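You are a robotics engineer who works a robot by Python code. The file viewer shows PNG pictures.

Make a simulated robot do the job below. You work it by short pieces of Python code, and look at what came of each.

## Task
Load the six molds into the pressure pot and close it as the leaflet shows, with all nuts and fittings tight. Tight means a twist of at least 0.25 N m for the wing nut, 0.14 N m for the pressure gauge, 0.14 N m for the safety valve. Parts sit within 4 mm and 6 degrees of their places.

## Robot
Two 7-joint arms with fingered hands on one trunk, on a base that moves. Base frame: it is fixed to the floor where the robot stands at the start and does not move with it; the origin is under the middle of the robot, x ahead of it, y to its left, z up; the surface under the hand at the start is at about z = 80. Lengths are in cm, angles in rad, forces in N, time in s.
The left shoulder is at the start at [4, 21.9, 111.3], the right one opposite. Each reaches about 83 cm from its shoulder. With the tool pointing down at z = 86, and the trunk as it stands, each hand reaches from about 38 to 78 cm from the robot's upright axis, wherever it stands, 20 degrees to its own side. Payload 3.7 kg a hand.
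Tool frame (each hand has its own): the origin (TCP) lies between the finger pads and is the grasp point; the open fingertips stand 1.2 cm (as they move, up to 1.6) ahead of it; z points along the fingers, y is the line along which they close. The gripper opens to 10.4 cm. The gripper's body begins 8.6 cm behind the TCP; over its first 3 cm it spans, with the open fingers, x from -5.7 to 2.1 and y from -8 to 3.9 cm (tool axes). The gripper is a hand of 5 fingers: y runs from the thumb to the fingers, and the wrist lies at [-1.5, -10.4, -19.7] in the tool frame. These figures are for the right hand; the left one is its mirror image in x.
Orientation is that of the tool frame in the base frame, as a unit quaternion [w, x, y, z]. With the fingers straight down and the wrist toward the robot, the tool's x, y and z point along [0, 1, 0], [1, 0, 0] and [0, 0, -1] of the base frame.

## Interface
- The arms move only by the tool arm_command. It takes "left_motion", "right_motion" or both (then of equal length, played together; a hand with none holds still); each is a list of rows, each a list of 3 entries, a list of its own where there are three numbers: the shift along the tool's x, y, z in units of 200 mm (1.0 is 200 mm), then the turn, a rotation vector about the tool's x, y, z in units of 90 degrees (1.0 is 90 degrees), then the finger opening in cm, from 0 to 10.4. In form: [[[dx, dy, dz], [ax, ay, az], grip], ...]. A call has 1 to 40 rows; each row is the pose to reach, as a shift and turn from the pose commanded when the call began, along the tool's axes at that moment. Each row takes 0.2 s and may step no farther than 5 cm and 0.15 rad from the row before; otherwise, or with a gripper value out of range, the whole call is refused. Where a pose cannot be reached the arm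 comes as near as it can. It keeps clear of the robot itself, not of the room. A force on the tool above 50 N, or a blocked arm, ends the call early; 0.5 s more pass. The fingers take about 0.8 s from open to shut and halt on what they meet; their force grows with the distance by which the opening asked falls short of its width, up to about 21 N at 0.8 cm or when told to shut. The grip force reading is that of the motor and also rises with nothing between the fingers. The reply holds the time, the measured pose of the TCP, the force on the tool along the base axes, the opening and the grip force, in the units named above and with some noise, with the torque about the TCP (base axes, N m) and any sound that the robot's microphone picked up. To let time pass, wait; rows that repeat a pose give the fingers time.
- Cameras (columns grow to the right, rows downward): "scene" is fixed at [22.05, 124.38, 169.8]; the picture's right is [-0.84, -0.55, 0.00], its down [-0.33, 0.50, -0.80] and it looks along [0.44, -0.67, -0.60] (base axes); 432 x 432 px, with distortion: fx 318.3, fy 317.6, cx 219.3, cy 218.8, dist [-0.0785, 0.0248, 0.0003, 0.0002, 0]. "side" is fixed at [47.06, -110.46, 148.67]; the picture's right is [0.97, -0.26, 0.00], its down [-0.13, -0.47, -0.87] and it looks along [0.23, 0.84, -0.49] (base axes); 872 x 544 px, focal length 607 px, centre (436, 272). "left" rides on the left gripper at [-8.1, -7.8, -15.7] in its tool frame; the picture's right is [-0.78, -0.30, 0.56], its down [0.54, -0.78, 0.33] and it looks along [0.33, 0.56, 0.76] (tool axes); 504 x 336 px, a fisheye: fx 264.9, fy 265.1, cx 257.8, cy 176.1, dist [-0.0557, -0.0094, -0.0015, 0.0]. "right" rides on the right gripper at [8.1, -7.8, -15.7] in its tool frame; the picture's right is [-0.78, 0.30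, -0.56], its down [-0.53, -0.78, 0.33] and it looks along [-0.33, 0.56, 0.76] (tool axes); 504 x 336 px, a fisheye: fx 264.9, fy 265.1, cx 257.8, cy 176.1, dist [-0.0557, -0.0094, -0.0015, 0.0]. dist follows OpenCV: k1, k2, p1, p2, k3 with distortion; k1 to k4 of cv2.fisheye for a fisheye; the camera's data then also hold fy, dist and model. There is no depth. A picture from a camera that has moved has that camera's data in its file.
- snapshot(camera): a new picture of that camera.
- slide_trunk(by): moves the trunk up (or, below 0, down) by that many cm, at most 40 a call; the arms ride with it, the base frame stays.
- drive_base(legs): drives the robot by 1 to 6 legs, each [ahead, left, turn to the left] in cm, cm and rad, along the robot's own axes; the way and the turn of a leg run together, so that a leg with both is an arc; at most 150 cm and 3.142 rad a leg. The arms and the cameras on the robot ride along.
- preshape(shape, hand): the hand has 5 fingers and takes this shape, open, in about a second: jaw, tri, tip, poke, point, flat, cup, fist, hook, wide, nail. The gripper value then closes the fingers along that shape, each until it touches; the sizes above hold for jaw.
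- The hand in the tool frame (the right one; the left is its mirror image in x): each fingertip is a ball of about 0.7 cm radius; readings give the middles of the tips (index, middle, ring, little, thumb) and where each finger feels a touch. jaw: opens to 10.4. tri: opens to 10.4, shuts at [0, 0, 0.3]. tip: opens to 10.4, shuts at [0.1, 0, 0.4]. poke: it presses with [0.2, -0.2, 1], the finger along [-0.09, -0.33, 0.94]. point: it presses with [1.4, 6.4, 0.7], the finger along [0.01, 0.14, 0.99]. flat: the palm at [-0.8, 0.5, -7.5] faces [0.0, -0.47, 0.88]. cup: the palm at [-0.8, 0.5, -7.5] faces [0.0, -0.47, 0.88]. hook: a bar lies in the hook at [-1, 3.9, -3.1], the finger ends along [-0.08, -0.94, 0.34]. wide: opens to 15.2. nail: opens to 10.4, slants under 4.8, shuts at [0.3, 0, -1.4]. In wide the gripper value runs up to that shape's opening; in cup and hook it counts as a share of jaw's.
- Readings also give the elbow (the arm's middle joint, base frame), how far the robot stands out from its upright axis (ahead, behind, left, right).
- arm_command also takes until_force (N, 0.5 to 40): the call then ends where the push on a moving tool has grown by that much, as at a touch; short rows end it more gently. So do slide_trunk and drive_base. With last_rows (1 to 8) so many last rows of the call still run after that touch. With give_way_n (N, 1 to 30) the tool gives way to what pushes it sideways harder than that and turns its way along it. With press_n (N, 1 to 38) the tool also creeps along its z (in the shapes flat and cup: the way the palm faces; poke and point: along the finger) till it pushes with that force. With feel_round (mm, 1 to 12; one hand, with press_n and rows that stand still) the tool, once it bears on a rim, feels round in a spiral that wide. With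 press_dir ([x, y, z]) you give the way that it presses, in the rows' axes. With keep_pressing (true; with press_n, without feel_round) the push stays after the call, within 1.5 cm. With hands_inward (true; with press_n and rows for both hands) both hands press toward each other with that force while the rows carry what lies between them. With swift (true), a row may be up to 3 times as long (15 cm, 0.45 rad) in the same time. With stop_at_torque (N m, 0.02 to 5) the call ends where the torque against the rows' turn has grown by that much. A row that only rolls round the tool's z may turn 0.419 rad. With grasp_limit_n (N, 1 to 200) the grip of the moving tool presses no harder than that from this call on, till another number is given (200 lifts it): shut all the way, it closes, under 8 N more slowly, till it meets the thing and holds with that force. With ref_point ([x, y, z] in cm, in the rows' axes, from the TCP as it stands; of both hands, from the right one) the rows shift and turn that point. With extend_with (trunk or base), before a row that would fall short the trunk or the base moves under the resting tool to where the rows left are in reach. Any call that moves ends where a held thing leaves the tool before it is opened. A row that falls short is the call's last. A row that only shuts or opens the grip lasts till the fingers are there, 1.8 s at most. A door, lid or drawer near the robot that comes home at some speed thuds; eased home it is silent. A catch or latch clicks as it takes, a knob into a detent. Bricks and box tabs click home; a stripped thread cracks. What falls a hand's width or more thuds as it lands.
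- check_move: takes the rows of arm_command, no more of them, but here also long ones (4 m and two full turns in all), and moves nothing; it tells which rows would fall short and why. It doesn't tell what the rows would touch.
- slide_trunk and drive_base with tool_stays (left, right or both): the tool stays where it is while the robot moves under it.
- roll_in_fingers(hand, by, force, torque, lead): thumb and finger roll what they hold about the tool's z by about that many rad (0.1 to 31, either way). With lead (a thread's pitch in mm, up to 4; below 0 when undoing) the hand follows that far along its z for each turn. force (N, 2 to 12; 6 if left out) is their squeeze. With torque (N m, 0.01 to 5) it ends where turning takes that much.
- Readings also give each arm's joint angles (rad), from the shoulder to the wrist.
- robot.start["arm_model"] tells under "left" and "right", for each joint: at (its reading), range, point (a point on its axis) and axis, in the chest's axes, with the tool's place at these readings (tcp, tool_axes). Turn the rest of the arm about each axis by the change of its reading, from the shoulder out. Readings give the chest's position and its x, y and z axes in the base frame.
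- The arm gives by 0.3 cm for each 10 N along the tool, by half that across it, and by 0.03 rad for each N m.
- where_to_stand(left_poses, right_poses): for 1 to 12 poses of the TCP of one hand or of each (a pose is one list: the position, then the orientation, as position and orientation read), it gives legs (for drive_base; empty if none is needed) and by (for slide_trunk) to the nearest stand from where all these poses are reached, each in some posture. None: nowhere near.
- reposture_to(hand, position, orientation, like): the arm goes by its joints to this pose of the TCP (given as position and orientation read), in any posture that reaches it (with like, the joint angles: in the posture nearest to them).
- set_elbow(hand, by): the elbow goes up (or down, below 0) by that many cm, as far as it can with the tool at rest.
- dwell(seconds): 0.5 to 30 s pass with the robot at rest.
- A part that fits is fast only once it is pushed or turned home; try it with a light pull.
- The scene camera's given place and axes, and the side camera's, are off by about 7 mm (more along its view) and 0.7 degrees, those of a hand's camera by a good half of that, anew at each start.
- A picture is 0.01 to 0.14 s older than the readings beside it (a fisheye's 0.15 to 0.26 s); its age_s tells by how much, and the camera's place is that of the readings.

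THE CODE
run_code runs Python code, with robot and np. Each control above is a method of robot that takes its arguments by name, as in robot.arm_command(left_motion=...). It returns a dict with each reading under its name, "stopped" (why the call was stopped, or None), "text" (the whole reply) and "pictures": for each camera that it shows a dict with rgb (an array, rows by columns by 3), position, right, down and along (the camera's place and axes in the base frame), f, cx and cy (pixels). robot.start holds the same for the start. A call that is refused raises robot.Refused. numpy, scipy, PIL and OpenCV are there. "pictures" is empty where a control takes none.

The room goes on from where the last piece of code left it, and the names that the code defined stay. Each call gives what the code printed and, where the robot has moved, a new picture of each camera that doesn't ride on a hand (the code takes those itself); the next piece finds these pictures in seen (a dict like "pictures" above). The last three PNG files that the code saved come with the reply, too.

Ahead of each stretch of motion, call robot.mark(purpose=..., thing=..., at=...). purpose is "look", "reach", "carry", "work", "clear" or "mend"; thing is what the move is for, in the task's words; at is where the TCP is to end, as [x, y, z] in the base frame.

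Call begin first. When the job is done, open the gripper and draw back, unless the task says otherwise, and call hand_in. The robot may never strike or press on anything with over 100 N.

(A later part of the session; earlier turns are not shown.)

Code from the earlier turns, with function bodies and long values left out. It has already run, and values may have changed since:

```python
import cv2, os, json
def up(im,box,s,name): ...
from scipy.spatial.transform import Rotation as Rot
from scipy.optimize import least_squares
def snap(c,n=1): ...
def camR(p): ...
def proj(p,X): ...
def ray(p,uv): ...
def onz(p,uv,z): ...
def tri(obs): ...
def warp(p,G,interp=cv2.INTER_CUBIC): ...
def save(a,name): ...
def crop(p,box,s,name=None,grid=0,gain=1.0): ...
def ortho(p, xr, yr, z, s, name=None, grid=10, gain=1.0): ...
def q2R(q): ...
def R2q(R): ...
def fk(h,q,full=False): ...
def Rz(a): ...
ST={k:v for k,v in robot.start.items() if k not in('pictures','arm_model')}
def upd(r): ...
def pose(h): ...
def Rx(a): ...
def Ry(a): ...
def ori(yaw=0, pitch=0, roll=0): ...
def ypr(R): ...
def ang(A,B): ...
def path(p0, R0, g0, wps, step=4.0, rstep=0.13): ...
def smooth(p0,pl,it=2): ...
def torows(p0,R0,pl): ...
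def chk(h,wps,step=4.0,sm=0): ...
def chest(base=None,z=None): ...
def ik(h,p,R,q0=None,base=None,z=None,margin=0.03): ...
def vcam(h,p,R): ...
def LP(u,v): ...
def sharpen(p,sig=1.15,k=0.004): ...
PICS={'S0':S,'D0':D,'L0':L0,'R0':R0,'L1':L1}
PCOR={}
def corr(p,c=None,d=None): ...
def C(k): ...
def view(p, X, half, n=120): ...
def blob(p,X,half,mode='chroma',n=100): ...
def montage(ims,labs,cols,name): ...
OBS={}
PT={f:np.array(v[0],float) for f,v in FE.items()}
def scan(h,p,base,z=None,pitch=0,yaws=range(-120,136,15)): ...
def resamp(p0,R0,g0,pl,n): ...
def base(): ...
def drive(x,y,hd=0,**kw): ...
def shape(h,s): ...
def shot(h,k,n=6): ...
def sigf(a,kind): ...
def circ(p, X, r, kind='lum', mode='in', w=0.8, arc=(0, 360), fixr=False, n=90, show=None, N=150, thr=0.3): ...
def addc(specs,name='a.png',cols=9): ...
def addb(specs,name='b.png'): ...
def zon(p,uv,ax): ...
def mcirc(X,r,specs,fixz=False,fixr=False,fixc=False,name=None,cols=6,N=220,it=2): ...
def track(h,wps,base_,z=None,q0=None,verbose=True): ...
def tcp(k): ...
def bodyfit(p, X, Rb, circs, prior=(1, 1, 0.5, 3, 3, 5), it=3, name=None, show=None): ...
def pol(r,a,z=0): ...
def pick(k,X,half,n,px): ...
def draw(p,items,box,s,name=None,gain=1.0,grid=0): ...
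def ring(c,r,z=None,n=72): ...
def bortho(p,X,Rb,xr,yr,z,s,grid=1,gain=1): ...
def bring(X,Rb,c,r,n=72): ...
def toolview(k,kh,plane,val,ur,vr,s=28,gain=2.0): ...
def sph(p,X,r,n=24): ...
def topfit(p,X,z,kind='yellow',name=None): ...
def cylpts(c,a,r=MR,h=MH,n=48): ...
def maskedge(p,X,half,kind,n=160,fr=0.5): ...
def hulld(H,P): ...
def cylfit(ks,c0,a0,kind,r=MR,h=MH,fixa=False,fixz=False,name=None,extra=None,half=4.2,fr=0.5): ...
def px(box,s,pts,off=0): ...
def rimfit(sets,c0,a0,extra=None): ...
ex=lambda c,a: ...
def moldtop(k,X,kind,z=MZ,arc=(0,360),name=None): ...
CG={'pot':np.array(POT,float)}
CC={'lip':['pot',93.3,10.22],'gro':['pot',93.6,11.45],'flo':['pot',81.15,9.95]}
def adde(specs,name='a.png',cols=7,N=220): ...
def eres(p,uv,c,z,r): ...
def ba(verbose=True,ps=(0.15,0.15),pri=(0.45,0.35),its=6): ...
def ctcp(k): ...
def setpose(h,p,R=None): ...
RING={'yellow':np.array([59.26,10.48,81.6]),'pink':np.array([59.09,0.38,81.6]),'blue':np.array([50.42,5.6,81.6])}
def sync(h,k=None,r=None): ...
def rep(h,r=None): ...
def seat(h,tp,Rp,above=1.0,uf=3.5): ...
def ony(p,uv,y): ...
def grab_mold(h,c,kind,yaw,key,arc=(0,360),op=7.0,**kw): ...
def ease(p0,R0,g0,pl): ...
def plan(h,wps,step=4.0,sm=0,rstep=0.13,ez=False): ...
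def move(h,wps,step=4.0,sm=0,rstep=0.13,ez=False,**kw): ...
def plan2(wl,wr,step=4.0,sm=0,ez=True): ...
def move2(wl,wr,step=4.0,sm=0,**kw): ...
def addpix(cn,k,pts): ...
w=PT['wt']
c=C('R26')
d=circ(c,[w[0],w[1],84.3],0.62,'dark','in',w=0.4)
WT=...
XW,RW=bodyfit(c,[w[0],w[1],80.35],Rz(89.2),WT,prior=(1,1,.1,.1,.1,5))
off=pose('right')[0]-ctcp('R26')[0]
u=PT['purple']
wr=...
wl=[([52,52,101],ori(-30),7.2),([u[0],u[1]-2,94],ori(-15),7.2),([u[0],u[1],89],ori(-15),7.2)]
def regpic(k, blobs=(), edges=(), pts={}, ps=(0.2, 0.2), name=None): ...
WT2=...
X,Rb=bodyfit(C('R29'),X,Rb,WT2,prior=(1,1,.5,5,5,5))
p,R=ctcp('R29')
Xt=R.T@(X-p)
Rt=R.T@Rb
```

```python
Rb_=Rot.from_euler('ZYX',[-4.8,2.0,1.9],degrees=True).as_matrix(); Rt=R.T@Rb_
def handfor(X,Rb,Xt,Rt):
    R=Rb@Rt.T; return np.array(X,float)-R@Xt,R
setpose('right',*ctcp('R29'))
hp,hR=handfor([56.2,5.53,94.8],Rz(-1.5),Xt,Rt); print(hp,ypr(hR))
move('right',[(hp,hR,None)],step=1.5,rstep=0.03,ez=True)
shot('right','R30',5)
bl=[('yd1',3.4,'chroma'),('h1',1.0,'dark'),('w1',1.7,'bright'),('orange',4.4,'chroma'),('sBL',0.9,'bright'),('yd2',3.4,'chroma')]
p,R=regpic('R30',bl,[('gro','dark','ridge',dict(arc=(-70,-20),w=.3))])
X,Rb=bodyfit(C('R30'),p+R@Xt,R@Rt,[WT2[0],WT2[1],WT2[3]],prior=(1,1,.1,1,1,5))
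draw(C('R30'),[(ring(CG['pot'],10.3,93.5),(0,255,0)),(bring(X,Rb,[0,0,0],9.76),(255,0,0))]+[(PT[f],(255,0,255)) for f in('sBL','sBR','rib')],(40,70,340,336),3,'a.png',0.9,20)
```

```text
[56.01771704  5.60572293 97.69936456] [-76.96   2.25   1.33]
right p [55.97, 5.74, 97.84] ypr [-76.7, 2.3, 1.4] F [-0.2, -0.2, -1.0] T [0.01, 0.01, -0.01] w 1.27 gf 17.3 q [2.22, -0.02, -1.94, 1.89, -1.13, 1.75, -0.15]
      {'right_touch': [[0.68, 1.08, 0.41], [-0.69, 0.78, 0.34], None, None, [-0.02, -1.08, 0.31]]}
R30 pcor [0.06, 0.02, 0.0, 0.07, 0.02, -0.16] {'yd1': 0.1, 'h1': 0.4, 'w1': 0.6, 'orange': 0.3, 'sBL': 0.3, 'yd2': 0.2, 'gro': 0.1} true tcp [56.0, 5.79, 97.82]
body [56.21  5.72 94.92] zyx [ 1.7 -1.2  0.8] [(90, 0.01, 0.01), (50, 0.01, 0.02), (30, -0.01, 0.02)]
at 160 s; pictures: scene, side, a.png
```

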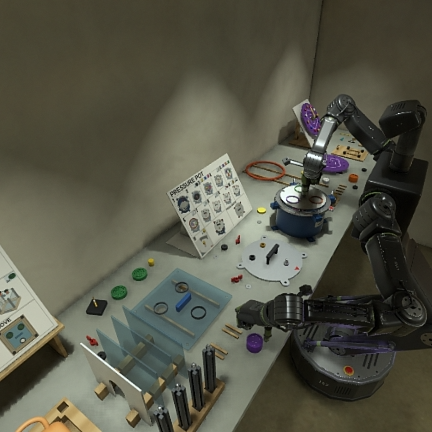

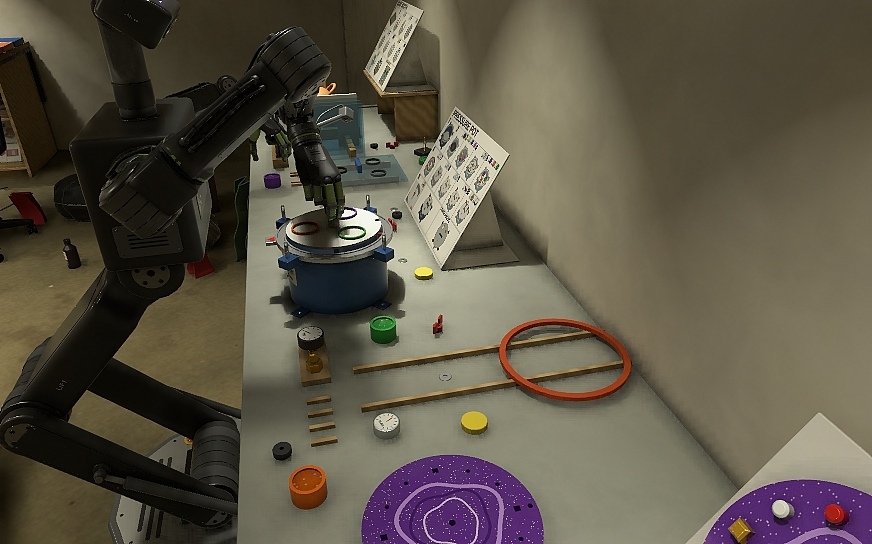

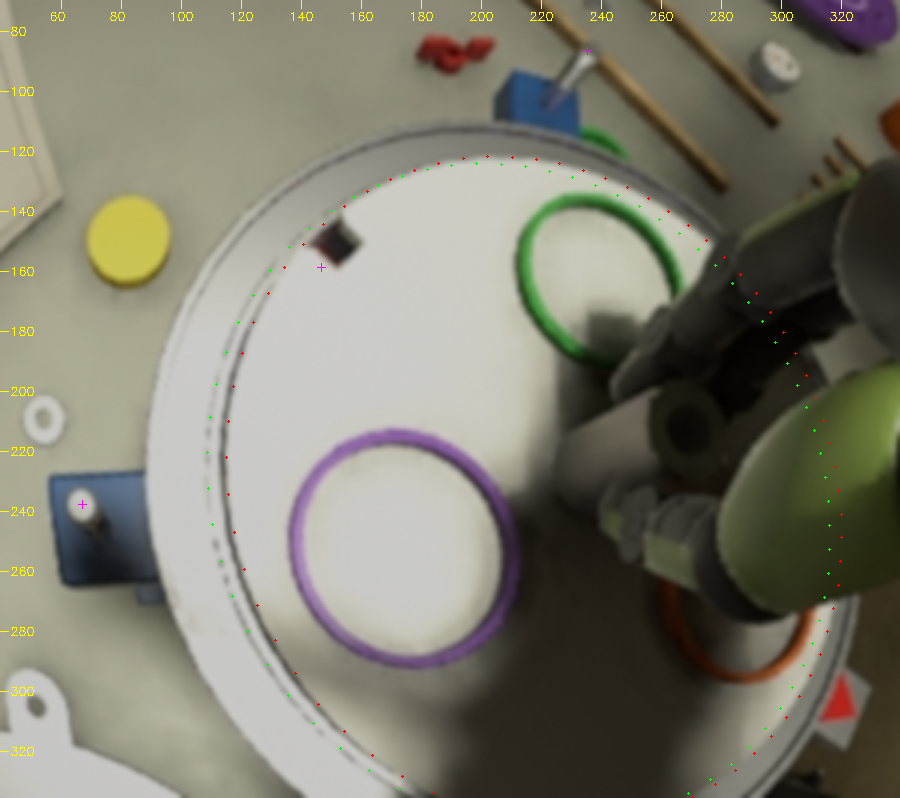

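```python
r=upd(robot.dwell(seconds=1.0))
shot('right','R31',5)
p,R=regpic('R31',bl,[('gro','dark','ridge',dict(arc=(-70,-20),w=.3))])
X,Rb=bodyfit(C('R31'),p+R@Xt,R@Rt,[WT2[0],WT2[1],WT2[3]],prior=(1,1,.1,3,3,5))
print(ST['right_fingertips'],r['right_touch'])
```

```text
R31 pcor [0.04, 0.14, 0.04, 0.04, 0.06, -0.01] {'yd1': 0.2, 'h1': 0.3, 'w1': 0.5, 'orange': 0.2, 'sBL': 0.3, 'yd2': 0.2, 'gro': 0.1} true tcp [55.94, 5.84, 97.77]
body [56.14  5.77 94.87] zyx [ 1.8 -1.3  0.9] [(90, 0.01, 0.01), (50, 0.01, 0.02), (30, -0.01, 0.02)]
[[0.82, 1.53, 0.43], [-0.91, 1.14, 0.43], [-2.48, -0.34, -6.57], [-3.7, -0.5, -7.16], [-0.06, -1.57, 0.36]] [[0.71, 1.12, 0.43], [-0.65, 0.78, 0.37], None, None, [0.06, -1.1, 0.36]]
at 161 s; pictures: scene, side
```

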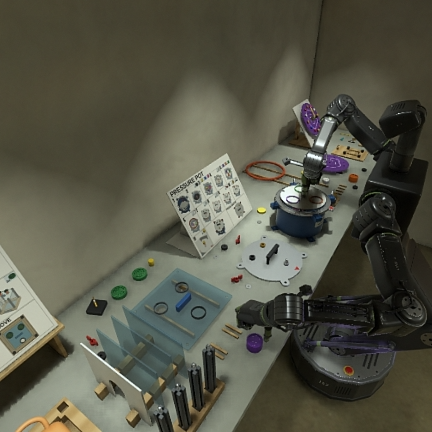

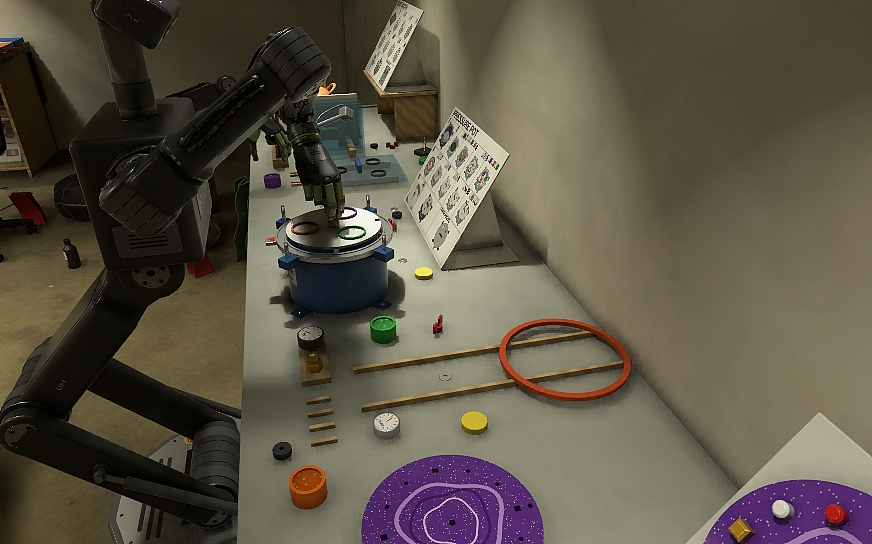

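```python
Xt=R.T@(X-p); Rt=R.T@Rb; setpose('right',p,R)
hp,hR=handfor([56.2,5.55,94.35],Rot.from_euler('ZYX',[-1.3,-0.4,0.6],degrees=True).as_matrix(),Xt,Rt); print(hp,ypr(hR))
move('right',[(hp,hR,None)],step=0.3,rstep=0.012,ez=True)
def wtcheck(k):
    shot('right',k,5)
    p,R=regpic(k,bl,[('gro','dark','ridge',dict(arc=(-70,-20),w=.3))])
    X,Rb=bodyfit(C(k),p+R@Xt,R@Rt,[WT2[0],WT2[1],WT2[3]],prior=(1,1,.1,3,3,5))
    n=X+Rb@[9.1,0.07,0]; print('notch',np.round(n,2),'rib',np.round(PT['rib'],2)); setpose('right',p,R)
    return p,R,X,Rb
p,R,X,Rb=wtcheck('R32')
```

```text
[56.04265959  5.64242003 97.25192032] [-79.74   2.41   0.56]
right p [56.14, 5.45, 97.51] ypr [-80.0, 2.8, 0.4] F [-0.8, 0.8, -1.6] T [0.0, -0.02, -0.01] w 1.27 gf 17.6 q [2.21, -0.02, -1.96, 1.86, -1.1, 1.77, -0.14]
      {'right_touch': [[0.82, 1.1, 0.41], [-0.68, 0.8, 0.4], None, None, [0.0, -1.09, 0.33]]}
R32 pcor [0.09, -0.04, 0.22, 0.04, 0.33, 0.04] {'yd1': 1.5, 'h1': 1.1, 'w1': 1.6, 'orange': 1.0, 'sBL': 17.4, 'yd2': 0.5, 'gro': 0.2} true tcp [56.16, 5.39, 97.29]
body [56.33  5.29 94.38] zyx [-1.5 -0.7  0.4] [(78, 0.01, 0.01), (48, 0.01, 0.02), (30, -0.0, 0.01)]
notch [65.43  5.13 94.49] rib [65.75  5.33 91.92]
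at 162 s; pictures: scene, side
```

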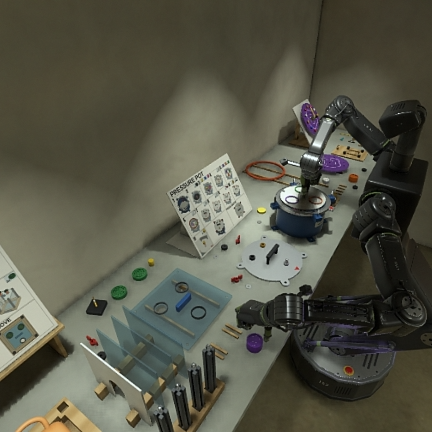

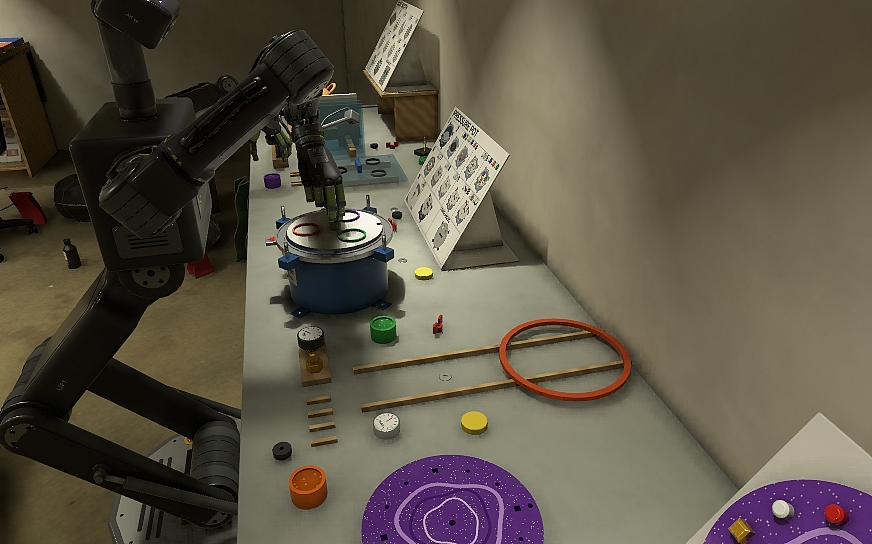

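```python
bl=[b for b in bl if b[0]!='sBL']
p,R=regpic('R32',bl,[('gro','dark','ridge',dict(arc=(-70,-20),w=.3))],{'sBL':proj(C('R31'),PT['sBL'])}) if False else regpic('R32',bl,[('gro','dark','ridge',dict(arc=(-70,-20),w=.3)),('lip','dark','ridge',dict(arc=(30,100),w=.2))])
X,Rb=bodyfit(C('R32'),p+R@Xt,R@Rt,[WT2[0],WT2[1],WT2[3]],prior=(1,1,.1,3,3,5)); setpose('right',p,R)
d=np.array([56.2,5.53,0])-[X[0],X[1],0]; print(d)
move('right',[(p+d*0.8+[0,0,-0.15],None,None),(p+d*0.8+[0,0,92.8-X[2]],None,None)],step=0.3,until_force=3,ez=True)
p,R,X,Rb=wtcheck('R33')
a=bortho(C('R33'),X,Rb,(6,12),(-3,3),0,80,gain=.9); b=ortho(C('R33'),(62,68),(2.4,8.4),91.9,80,None,1,.9)
save(np.hstack([a,b,cv2.resize(PICS['R33']['rgb'],(720,480))]),'a.png')
```

```text
R32 pcor [-0.08, 0.02, 0.02, -0.01, 0.12, 0.03] {'yd1': 0.3, 'h1': 0.2, 'w1': 0.4, 'orange': 0.1, 'yd2': 0.1, 'gro': 0.1, 'lip': 0.2} true tcp [56.24, 5.58, 97.36]
body [56.41  5.47 94.45] zyx [-1.5 -0.6  0.2] [(78, 0.01, 0.01), (48, 0.01, 0.02), (30, -0.0, 0.01)]
[-0.20746373  0.05994933  0.        ]
right p [55.99, 5.62, 95.74] ypr [-80.0, 2.9, 0.4] F [0.1, -0.2, -1.6] T [-0.02, 0.03, 0.0] w 1.2 gf 16.5 q [2.13, -0.02, -1.94, 1.86, -1.15, 1.78, -0.09]
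      {'right_touch': [[0.76, 1.04, 0.44], [-0.72, 0.76, 0.36], None, None, [-0.02, -1.13, 0.36]]}
R33 pcor [-0.15, 0.1, -0.02, 0.12, 0.11, 0.02] {'yd1': 0.2, 'h1': 0.3, 'w1': 0.4, 'orange': 0.1, 'yd2': 0.2, 'gro': 0.1} true tcp [56.07, 5.77, 95.62]
body [56.28  5.68 92.69] zyx [ 2.3 -1.7  0.6] [(70, 0.01, 0.01), (50, 0.01, 0.02), (29, -0.0, 0.01)]
notch [65.37  6.11 92.97] rib [65.75  5.33 91.92]
at 165 s; pictures: scene, side, a.png
```

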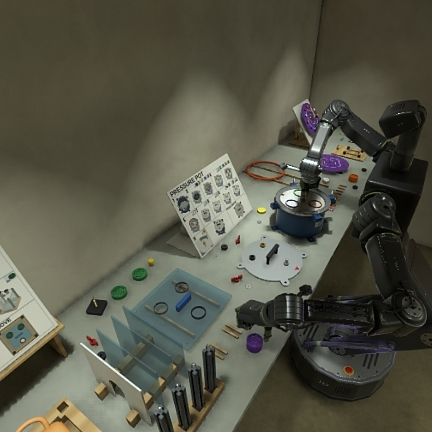

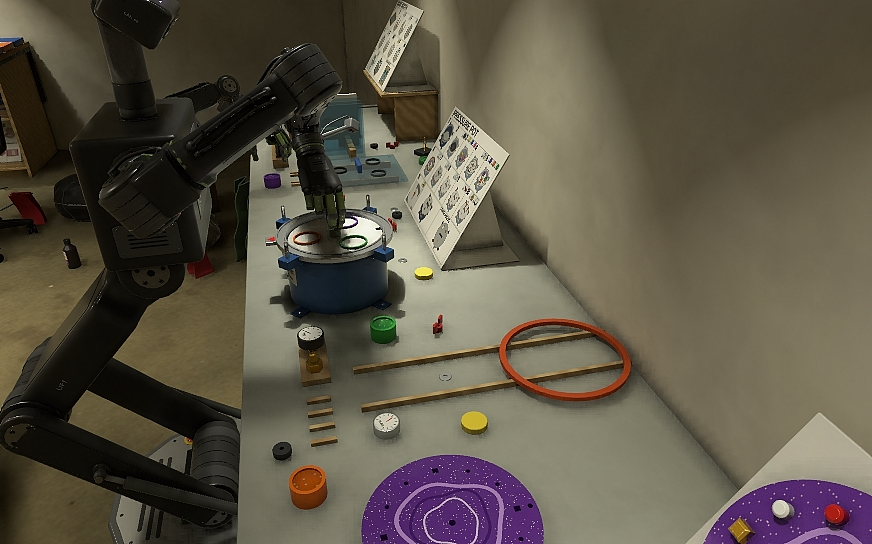

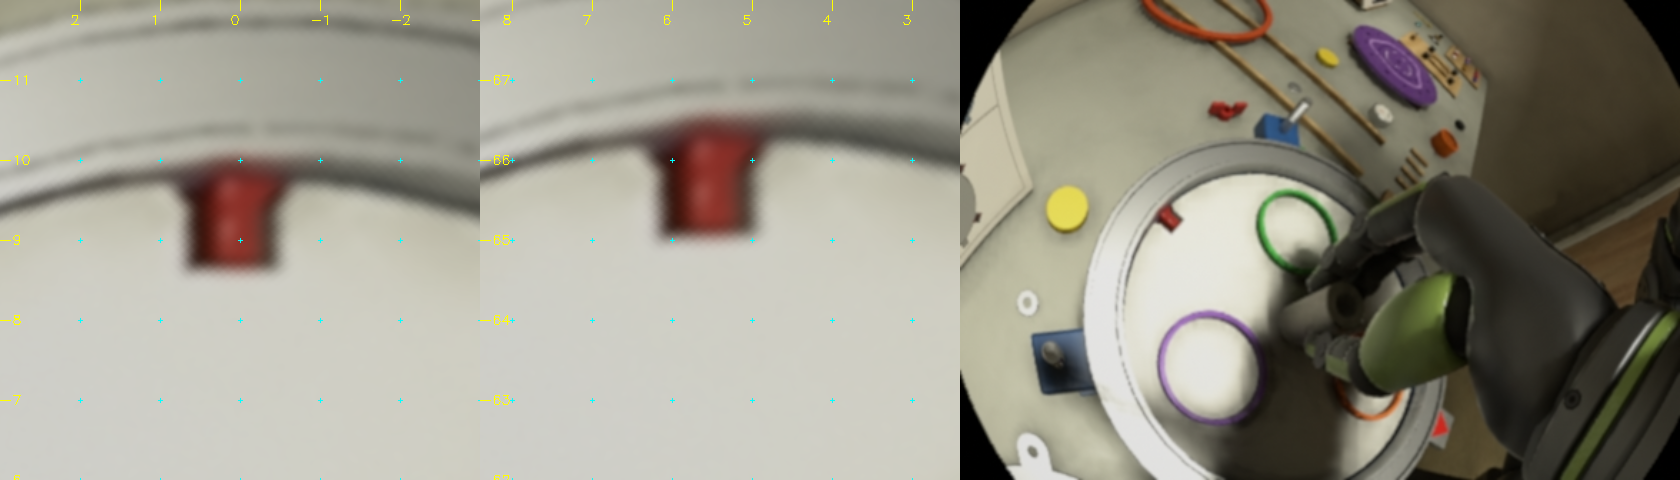

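```python
Xt=R.T@(X-p); Rt=R.T@Rb
hp,hR=handfor([56.22,5.52,92.55],Rot.from_euler('ZYX',[-1.2,-0.7,0.3],degrees=True).as_matrix(),Xt,Rt); print(hp,ypr(hR))
move('right',[(hp,hR,None)],step=0.3,rstep=0.015,ez=True)
p,R,X,Rb=wtcheck('R34')
a=bortho(C('R34'),X,Rb,(6,12),(-3,3),0,60,gain=.9); b=ortho(C('R34'),(62,68),(2.4,8.4),91.9,60,None,1,.9)
save(np.hstack([a,b]),'a.png')
```

```text
[56.0723939   5.63579105 95.4772074 ] [-83.41   2.98  -0.57]
right p [56.04, 5.44, 95.56] ypr [-83.0, 2.7, -0.3] F [-1.2, -0.2, -1.9] T [-0.05, 0.0, 0.01] w 1.23 gf 16.9 q [2.12, -0.02, -1.95, 1.84, -1.12, 1.79, -0.07]
      {'right_touch': [[0.79, 1.04, 0.34], [-0.75, 0.68, 0.29], None, None, [0.14, -1.16, 0.36]]}
R34 pcor [-0.11, 0.19, -0.12, 0.07, 0.1, 0.02] {'yd1': 0.1, 'h1': 0.3, 'w1': 0.5, 'orange': 0.1, 'yd2': 0.0, 'gro': 0.2} true tcp [56.12, 5.65, 95.48]
body [56.35  5.59 92.57] zyx [-2.5 -1.7 -0.1] [(74, 0.01, 0.01), (48, 0.01, 0.02), (30, -0.0, 0.01)]
notch [65.44  5.26 92.83] rib [65.75  5.33 91.92]
at 166 s; pictures: scene, side, a.png
```

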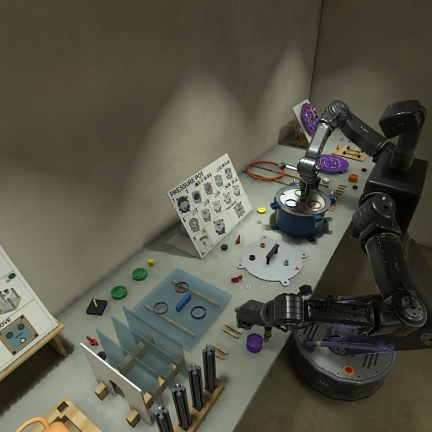

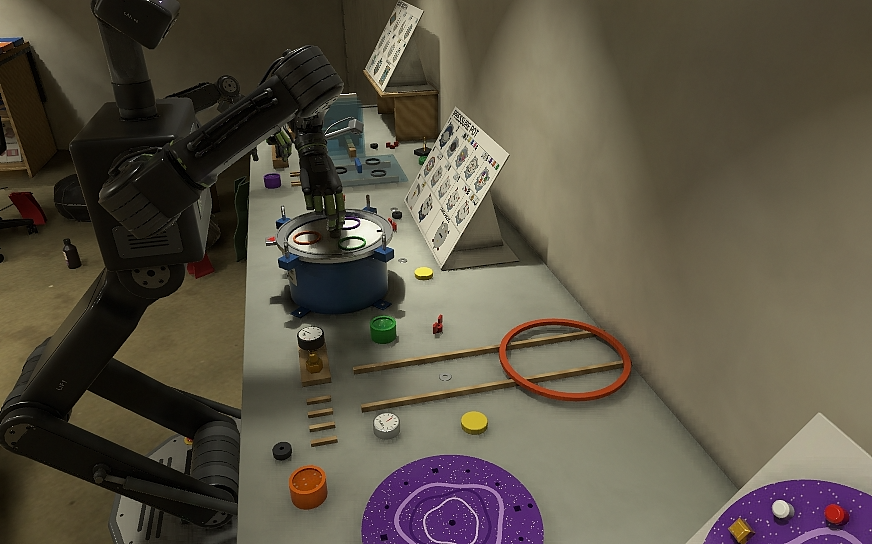

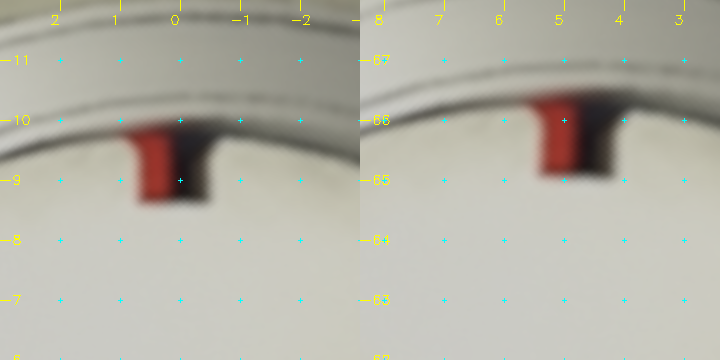

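```python
Xt=R.T@(X-p); Rt=R.T@Rb
move('right',[(p+[-0.07,0.07,-0.15],None,None),(p+[-0.07,0.07,-1.6],None,None)],step=0.3,until_force=2.5,ez=True)
p,R,X,Rb=wtcheck('R35')
a=bortho(C('R35'),X,Rb,(6,12),(-3,3),0,60,gain=.9); b=ortho(C('R35'),(62,68),(2.4,8.4),91.9,60,None,1,.9)
save(np.hstack([a,b]),'a.png')
```

```text
right p [55.93, 5.45, 94.03] ypr [-83.5, 3.1, -0.7] F [0.5, 1.3, -0.6] T [-0.01, 0.02, 0.02] w 1.22 gf 17.3 q [2.07, -0.03, -1.96, 1.83, -1.15, 1.79, -0.04]
      {'right_touch': [[0.86, 1.02, 0.4], [-0.66, 0.7, 0.44], None, None, [-0.01, -1.09, 0.31]]}
R35 pcor [-0.48, -0.01, 0.08, 0.1, -0.15, -0.15] {'yd1': 1.0, 'h1': 10.6, 'w1': 2.1, 'orange': 0.1, 'yd2': 0.1, 'gro': 0.7} true tcp [56.27, 5.59, 93.72]
body [56.49  5.52 90.81] zyx [-1.6 -1.9 -0.5] [(66, 0.01, 0.01), (48, 0.0, 0.01), (29, -0.0, 0.01)]
notch [65.58  5.33 91.11] rib [65.75  5.33 91.92]
at 169 s; pictures: scene, side, a.png
```

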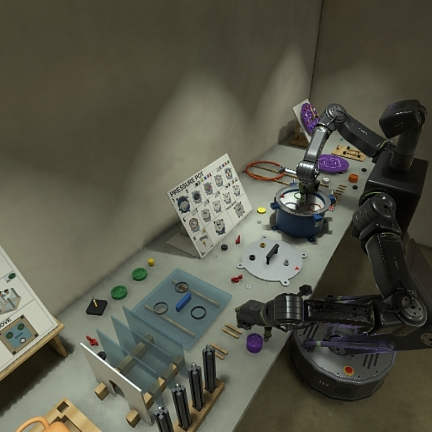

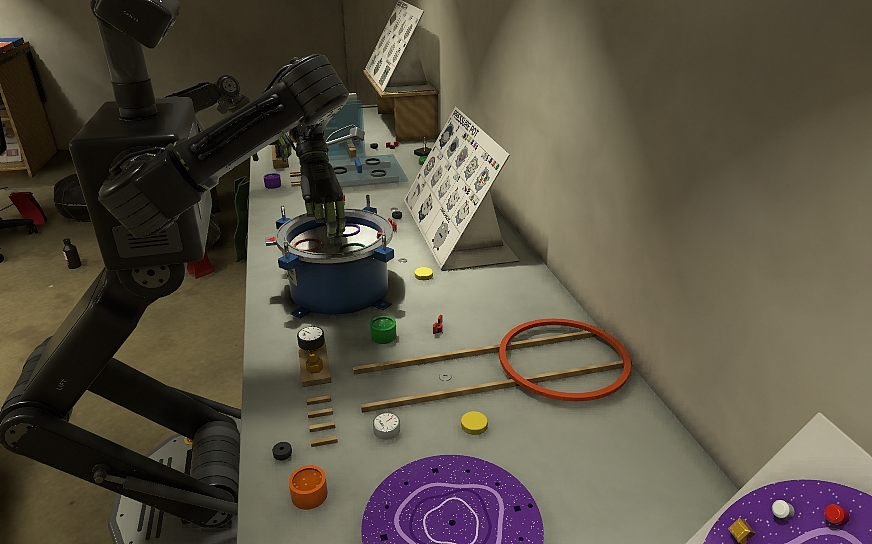

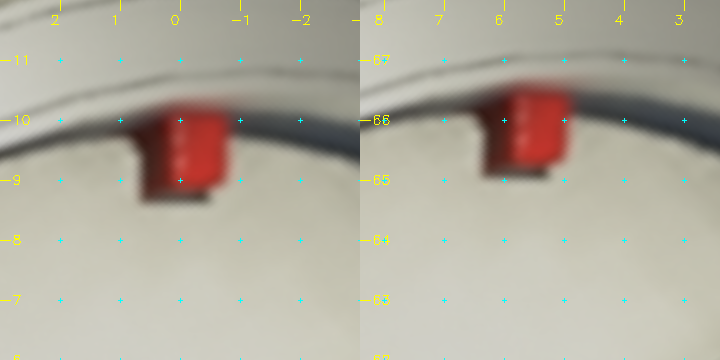

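```python
bl=[b for b in bl if b[0]!='h1']
p,R=regpic('R35',bl,[('gro','dark','ridge',dict(arc=(-70,-20),w=.3)),('lip','dark','ridge',dict(arc=(20,100),w=.2))])
X,Rb=bodyfit(C('R35'),p+R@Xt,R@Rt,[WT2[0],WT2[1],WT2[3]],prior=(1,1,.1,3,3,5)); setpose('right',p,R)
d=np.array([56.26,5.68,0])-[X[0],X[1],0]; print(d)
d=np.clip(d,-.15,.15)
r=move('right',[(p+d+[0,0,-0.3],None,None),(p+d+[0,0,-4.6],None,None)],step=0.35,until_force=4)
```

```text
R35 pcor [-0.1, 0.06, 0.01, 0.08, 0.15, -0.01] {'yd1': 0.2, 'w1': 0.4, 'orange': 0.1, 'yd2': 0.1, 'gro': 0.1, 'lip': 0.2} true tcp [56.04, 5.57, 93.92]
body [56.27  5.52 91.01] zyx [-1.4 -2.  -0.3] [(66, 0.01, 0.01), (48, 0.0, 0.01), (29, -0.0, 0.01)]
[-0.00613337  0.16495884  0.        ]
right p [56.03, 5.62, 90.08] ypr [-83.6, 3.0, -0.8] F [-2.1, -0.1, -0.1] T [0.03, 0.01, 0.01] w 1.23 gf 17.0 q [1.89, -0.02, -1.92, 1.83, -1.29, 1.85, 0.04]
     stopped in row 14 (right hand): the force on the tool changed by as much as was asked; the commanded pose now lies on the row's line, as far along as the tool g {'right_touch': [[0.8, 1.03, 0.42], [-0.64, 0.73, 0.42], None, None, [0.06, -1.11, 0.3]]}
at 172 s; pictures: scene, side
```

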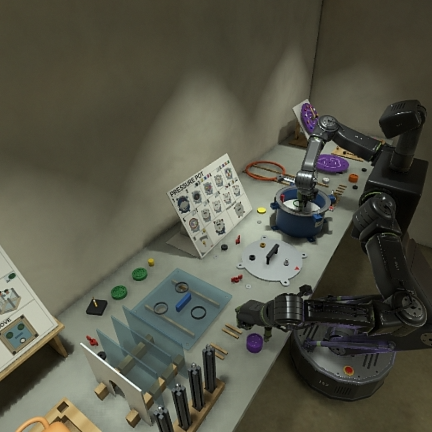

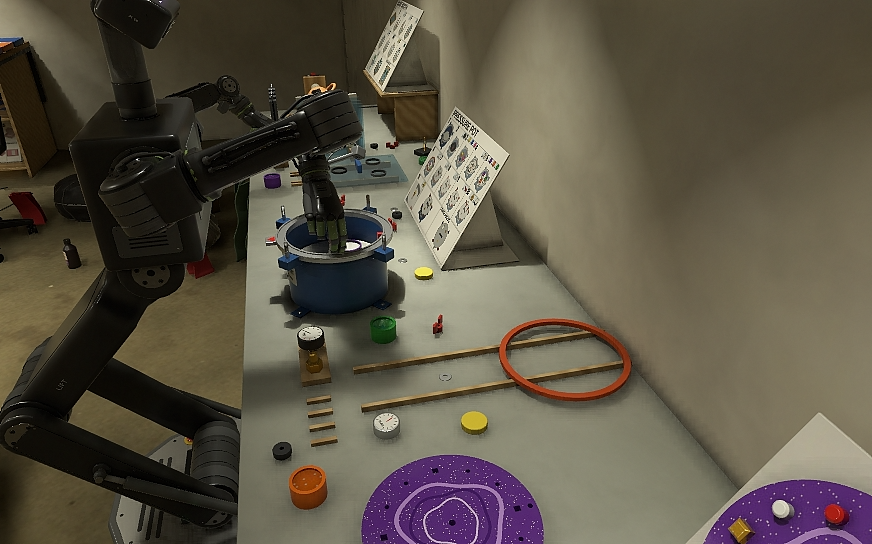

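```python
robot.mark(purpose='clear',thing='upper (white) tray',at=[53,-2,102])
p,R=pose('right')
r=move('right',[(None,None,4.0),(None,None,4.0),(p+[0,0,4],None,4.5,1.5),(p+[-0.5,-1,9],ori(-78),6),([53,-2,102],ori(-70),7.2)],step=3,ez=True)
shot('right','R36',6)
p,R=regpic('R36',[('yd1',3.4,'chroma'),('w1',1.7,'bright'),('orange',4.4,'chroma'),('yd2',3.4,'chroma'),('h1',1.0,'dark')],[('gro','dark','ridge',dict(arc=(-60,60),w=.3)),('lip','dark','ridge',dict(arc=(20,160),w=.2))])
WT3=[(pol(5.86,60,.35),2.68,'purple','ridge',{}),(pol(5.86,-60,.35),2.68,'green','ridge',{}),(pol(5.86,180,.35),2.68,'red','ridge',{})]
XU,RU=bodyfit(C('R36'),[56.25,5.65,87.0],Rz(-1.5),WT3,prior=(1,1,.5,3,3,5))
XU,RU=bodyfit(C('R36'),[56.25,5.65,87.0],Rz(-1.5),WT3,prior=(1,1,.05,.1,.1,5))
for n,a in(('purple',60),('green',-60),('orange',180)): RING[n]=XU+RU@pol(5.86,a); print(n,np.round(RING[n],2))
crop(PICS['R36'],(0,80,380,336),2,'a.png')
d,d2=moldtop('L16',PT['purple'],'purple')
```

```text
right p [52.81, -1.93, 101.92] ypr [-69.8, -0.3, 0.2] F [-0.7, -0.5, 0.0] T [-0.02, 0.01, 0.0] w 7.21 gf 0.1 q [2.38, 0.29, -1.9, 2.19, -1.11, 1.74, -0.29]
R36 pcor [-0.13, 0.1, 0.07, 0.15, -0.2, -0.27] {'yd1': 3.2, 'w1': 4.3, 'orange': 20.0, 'yd2': 2.2, 'h1': 3.3, 'gro': 0.1, 'lip': 0.2} true tcp [52.78, -1.82, 101.74]
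body [56.3   5.7  86.81] zyx [-3.1 -0.1 -0.3] [(90, 0.03, 0.03), (90, 0.02, 0.02), (77, 0.03, 0.03)]
body [56.3   5.69 86.82] zyx [-3.1 -0.  -0. ] [(90, 0.03, 0.03), (90, 0.02, 0.02), (77, 0.03, 0.03)]
purple [59.5  10.6  86.82]
green [58.95  0.47 86.82]
orange [50.45  6.01 86.82]
L16 outer [44.33 71.85 83.1 ] 2.44 73 inner [44.37 71.87 83.1 ] 1.98 76
at 176 s; pictures: scene, side, a.png
```

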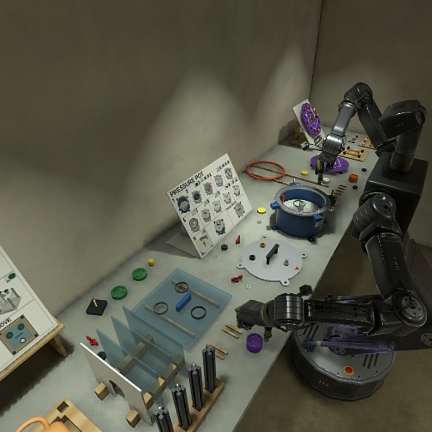

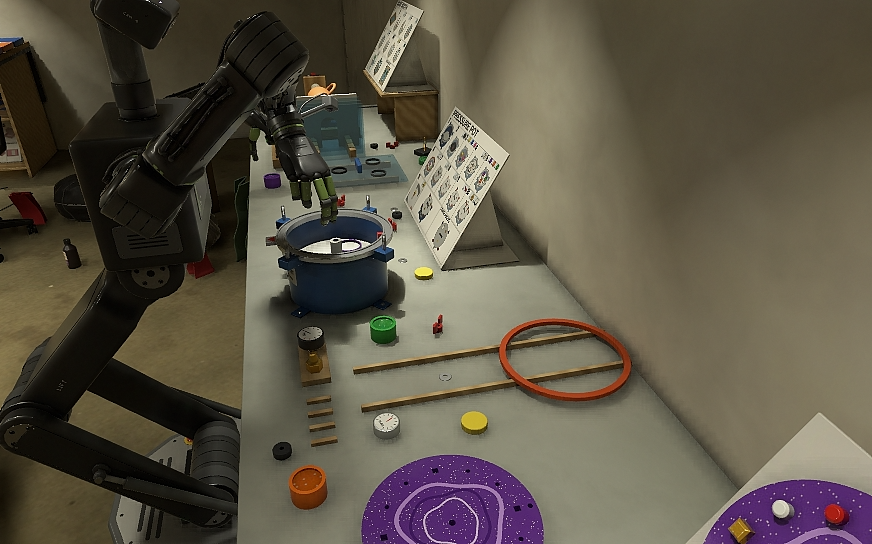

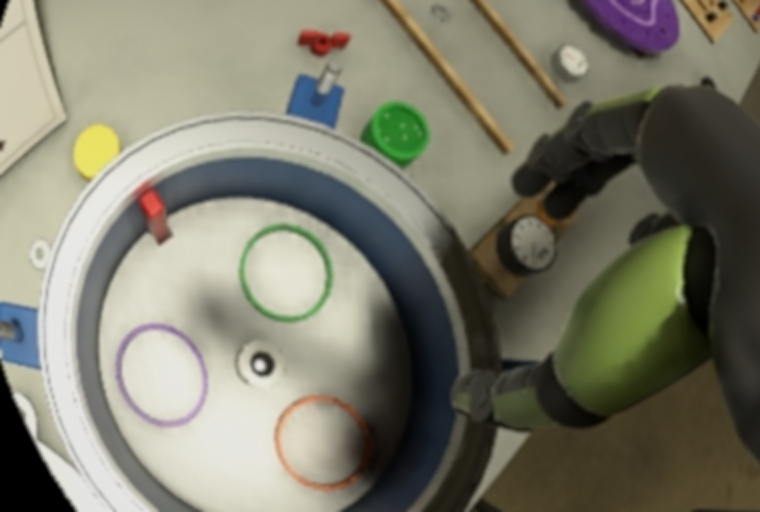

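```python
p,R=regpic('R36',[('green',3.6,'chroma')][:0],[('gro','dark','ridge',dict(arc=(-60,60),w=.3)),('lip','dark','ridge',dict(arc=(20,160),w=.2)),('lip','dark','ridge',dict(arc=(-90,20),w=.2))],{'rib':(75.5,180.3),'sBR':(165.5,115.5)})
XU,RU=bodyfit(C('R36'),[56.25,5.65,86.9],Rz(-2),WT3,prior=(1,1,.05,.1,.1,5))
for n,a in(('purple',60),('green',-60),('orange',180)): RING[n]=XU+RU@pol(5.86,a); print(n,np.round(RING[n],2))
o=PT['orange']; sync('right'); sync('left')
wr=[([49,-22,102],ori(-65),7.2),([o[0],o[1]+4,95],ori(-60),7.2),([o[0],o[1],89],ori(-60),7.2)]
chk('right',wr+[([o[0],o[1],82.4],None,None)],sm=2)
robot.mark(purpose='reach',thing='orange mold',at=[o[0],o[1],89])
move('right',wr,sm=2,ez=True)
shot('right','R37',5); d,d2=moldtop('R37',o,'red'); oc=d2['X']
robot.mark(purpose='reach',thing='purple mold',at=[44.4,71.85,82.4])
MT=grab_mold('left',[44.38,71.85],'purple',-15,'Lp',ez=True); print(MT)
```

```text
R36 pcor [-0.06, 0.09, 0.03, -0.1, 0.0, 0.21] {'rib': 0.3, 'sBR': 2.3, 'gro': 0.2, 'lip': 0.3} true tcp [52.84, -1.88, 101.81]
body [56.26  5.69 86.89] zyx [-2.5 -0.  -0. ] [(90, 0.03, 0.03), (90, 0.02, 0.02), (77, 0.03, 0.03)]
purple [59.41 10.63 86.89]
green [58.96  0.49 86.89]
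orange [50.41  5.95 86.89]
17 rows: right hand would fall short: row 5, 6, 7, 8, 9, 10, 11, 12, 13, 14, 15, 16, 17 (row 5: joint 4 at its end (1 is at the shoulder); short by 3.4 cm and 0.017 rad; another posture of the arm reaches the last pose; with extend_with the robot looks for a place from which the rows are in reach)
right fingertips at the last pose, as now bent (base frame): [[48.2, -52.6, 82.0], [46.6, -53.5, 82.0], [42.7, -50.0, 88.0], [41.7, -50.5, 88.6], [43.0, -45.6, 82.1]]
right p [50.3, -15.34, 102.08] ypr [-66.8, -0.1, 0.0] F [-0.3, 1.1, 0.2] T [-0.01, 0.0, -0.03] w 7.21 gf 0.0 q [2.5, 0.81, -2.03, 2.51, -1.29, 1.83, -0.52]
      {'right hand out of reach, approached as far as the arm can': 'row 5 (row 5: joint 4 at its end (1 is at the shoulder); short by 3.4 cm and 0.017 rad)'}
R37 outer [ 44.52 -48.54  83.1 ] 1.62 34 inner [ 44.56 -48.3   83.1 ] 1.72 40
left p [44.36, 71.93, 82.56] ypr [-15.0, 0.3, 0.1] F [0.4, 0.1, -0.5] T [0.02, -0.03, 0.0] w 7.08 gf 0.0 q [2.05, 2.2, -1.96, 1.55, 1.81, -1.17, -0.96]
Lpa outer [44.3 71.7 83.1] 2.4 73 inner [44.35 71.77 83.1 ] 1.95 75
in tool [-0.14 -0.15 -0.56]
left p [44.15, 71.84, 82.25] ypr [-15.0, 0.2, 0.1] F [0.1, 0.1, 0.2] T [0.01, -0.03, 0.0] w 4.15 gf 8.1 q [2.05, 2.2, -1.96, 1.55, 1.81, -1.16, -0.96]
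      {'left_touch': [[-0.74, 2.27, 0.4], [0.78, 2.33, 0.42], None, None, [-0.04, -2.48, 0.29]]}
Lpb outer [44.08 71.71 83.1 ] 2.43 54 inner [44.12 71.79 83.1 ] 1.96 69
in tool [-0.02  0.09 -0.77] cy -0.02
[-0.02228041 -0.0748535   2.34695925]
at 180 s; pictures: scene, side, a.png
```

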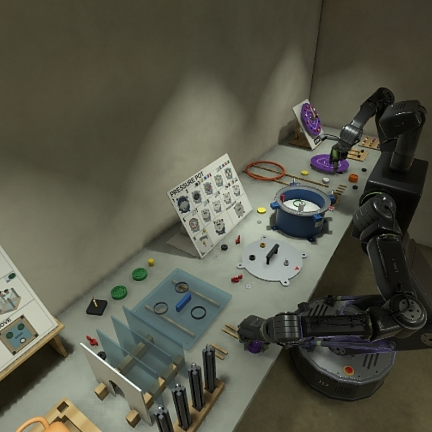

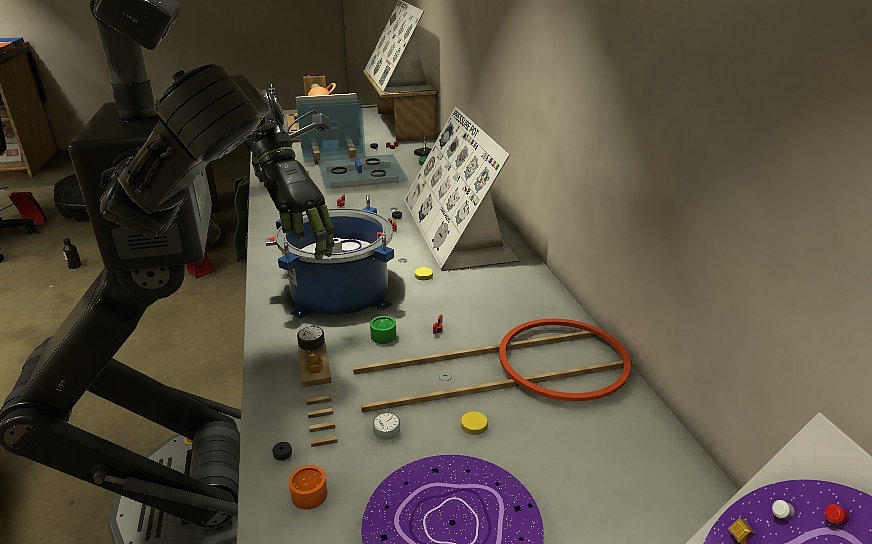

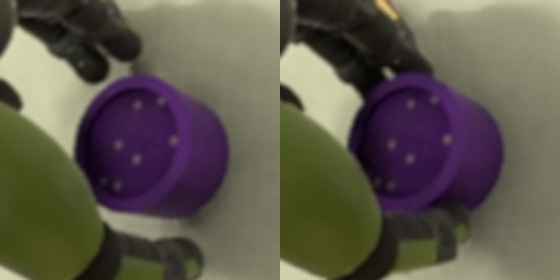

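```python
_mv,_mv2=move,move2
def move(h,wps,step=4.0,sm=0,rstep=0.13,ez=False,force=False,**kw):
    rows=plan(h,wps,step,sm,rstep,ez)
    t=robot.check_move(**{h+'_motion':rows})['text']
    if 'every row is in reach' not in t and not force: raise RuntimeError(t[:600])
    return _mv(h,wps,step,sm,rstep,ez,**kw)
def move2(wl,wr,step=4.0,sm=0,**kw):
    t=robot.check_move(**plan2(wl,wr,step,sm))['text']
    if 'every row is in reach' not in t: raise RuntimeError(t[:600])
    return _mv2(wl,wr,step,sm,**kw)
MT=np.array([-0.02,-0.05,2.4]); Rp=ori(-40); tp=RING['purple']-Rp@MT; print(tp)
p,R=pose('left')
wl=[(p+[0,0,4],None,None,2),([52,62,96],ori(-18),None),([60,42,101],ori(-28),None),([60,22,101],ori(-38),None),([tp[0],tp[1]+1,100],Rp,None),([tp[0],tp[1],96],Rp,None,2),([tp[0],tp[1],92],Rp,None,2)]
wr=[([57,-22,102],ori(-55),7.2),([56,-38,99],ori(-50),7.2),([o[0]+2,o[1]+1,94],ori(-50),7.2),([o[0],o[1],89],ori(-50),7.2)]
robot.mark(purpose='carry',thing='purple mold',at=[float(v) for v in tp])
move2(wl,wr,sm=1)
shot('left','L17',5); shot('right','R37',5); d,d2=moldtop('R37',o,'red'); oc=d2['X']
c=C('L17')
for n,kind,arc in(('purple','purple',(-130,120)),('green','green',(0,360)),('orange','red',(0,360))):
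    d=circ(c,RING[n]+[0,0,.35],2.68,kind,'ridge',fixr=True,arc=arc,w=.6); print(n,d and (np.round(d['X']-RING[n],2),d['n']))
draw(c,[(ring(RING[n],2.68,87.25,30),(0,255,255)) for n in('purple','green','orange')]+[(ring(CG['pot'],10.3,93.5),(0,255,0))],(150,80,470,336),3,'a.png',1.1)
```

```text
[59.46332132 10.61618266 89.29333558]
left p [59.42, 10.47, 92.14] ypr [-40.3, -0.1, -0.0] F [-0.9, 0.3, -1.1] T [0.01, 0.01, 0.0] w 4.2 gf 5.3 q [1.78, 0.61, -1.76, 2.27, 1.07, -1.07, 1.14]
right p [45.37, -49.33, 88.93] ypr [-50.0, 0.1, -0.1] F [-0.5, -0.8, -0.1] T [-0.01, -0.04, 0.0] w 7.21 gf 0.1 q [2.34, 2.32, -1.96, 2.18, -2.31, 1.52, -2.48]
      {'left_touch': [[-0.7, 2.36, 0.36], [0.7, 2.28, 0.43], None, None, [-0.1, -2.43, 0.37]]}
R37 outer [ 45.16 -49.26  83.1 ] 2.47 69 inner [ 45.14 -49.3   83.1 ] 1.99 89
purple (array([ 0.08, -0.11,  0.35]), 10)
green (array([ 0.02, -0.04,  0.35]), 90)
orange (array([ 0.09, -0.06,  0.35]), 90)
at 187 s; pictures: scene, side, a.png
```

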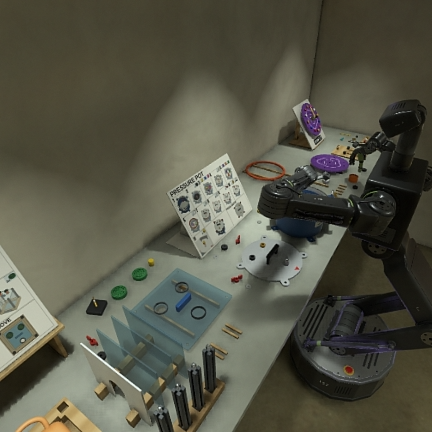

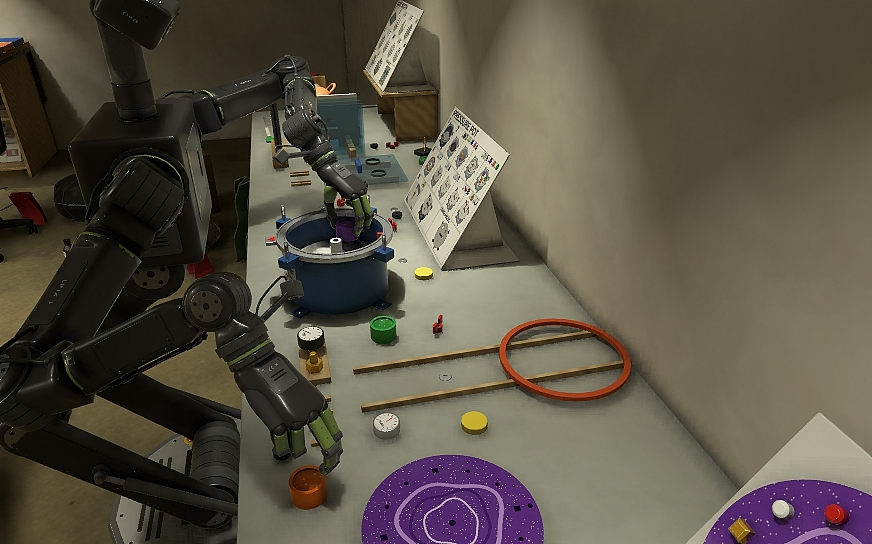

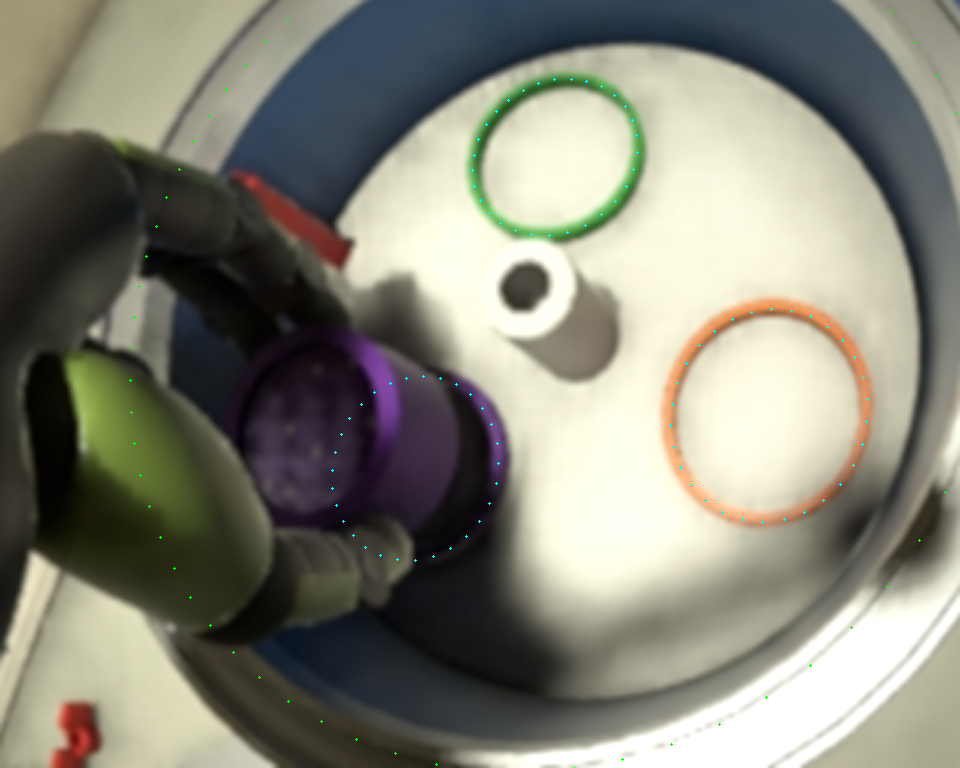

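```python
KIND={'purple':'purple','green':'green','orange':'red'}
def ringerr(h,name,MTc,key,others):
    shot(h,key,4); c=C(key); p,R=tcp(key); ds=[]
    for n in others:
        if n[0]=='*':
            n=n[1:]; d=circ(c,RING[n]+[0,0,3.2],2.0,'lum','out',fixr=True,w=.4)
        else: d=circ(c,RING[n]+[0,0,.35],2.68,KIND[n],'ridge',fixr=True,w=.6)
        if d and d['n']>30: ds.append((d['X']-RING[n])[:2])
    e=RING[name][:2]+np.mean(ds,0)-(p+R@MTc)[:2]
    print(key,'ring offsets',np.round(ds,2).tolist(),'error',np.round(e,2)); return e
def seat2(h,name,MTc,key,others):
    zs=RING[name][2]+MTc[2]
    e=ringerr(h,name,MTc,key+'0',others); p,R=pose(h)
    r=move(h,[([p[0]+e[0],p[1]+e[1],zs+1.05],None,None)],step=0.8,ez=True,until_force=4)
    if r['stopped']: return r
    e=ringerr(h,name,MTc,key+'1',others); p,R=pose(h)
    e=e*0.85*(np.linalg.norm(e)>0.05)
    r=move(h,[([p[0]+e[0],p[1]+e[1],zs+0.8],None,None),([p[0]+e[0],p[1]+e[1],zs-0.6],None,None)],step=0.22,until_force=3.5)
    e=ringerr(h,name,MTc,key+'2',others); print('height over seat',round(pose(h)[0][2]-zs,2))
    crop(PICS[key+'2'],(170,150,350,300),4,'a.png',gain=1.5)
    return r
r=seat2('left','purple',np.array([-0.02,0.07,2.4]),'Lq',['green','orange'])
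```

```text
Lq0 ring offsets [[0.02, -0.04], [0.09, -0.06]] error [0.08 0.18]
left p [59.45, 10.61, 90.21] ypr [-40.3, -0.2, -0.1] F [0.4, -0.1, 0.0] T [0.01, 0.04, -0.06] w 4.2 gf 4.6 q [1.75, 0.61, -1.8, 2.27, 1.0, -1.05, 1.16]
      {'left_touch': [[-0.62, 2.39, 0.38], [0.77, 2.35, 0.36], None, None, [-0.04, -2.5, 0.33]]}
Lq1 ring offsets [[0.02, -0.13], [0.07, -0.11]] error [ 0.05 -0.06]
left p [59.56, 10.57, 89.88] ypr [-40.3, -0.1, 0.1] F [0.6, -0.3, 1.1] T [0.03, -0.02, -0.02] w 4.19 gf 5.3 q [1.74, 0.61, -1.81, 2.26, 0.99, -1.05, 1.16]
     stopped in row 5 (left hand): the force on the tool changed by as much as was asked; the commanded pose now lies on the row's line, as far along as the tool got {'left_touch': [[-0.67, 2.29, 0.4], [0.67, 2.37, 0.43], None, [4.14, 1.11, -3.88], [-0.09, -2.52, 0.31]]}
Lq2 ring offsets [[0.23, -0.1], [0.26, -0.07]] error [0.01 0.  ]
height over seat 0.58
at 190 s; pictures: scene, side, a.png
```

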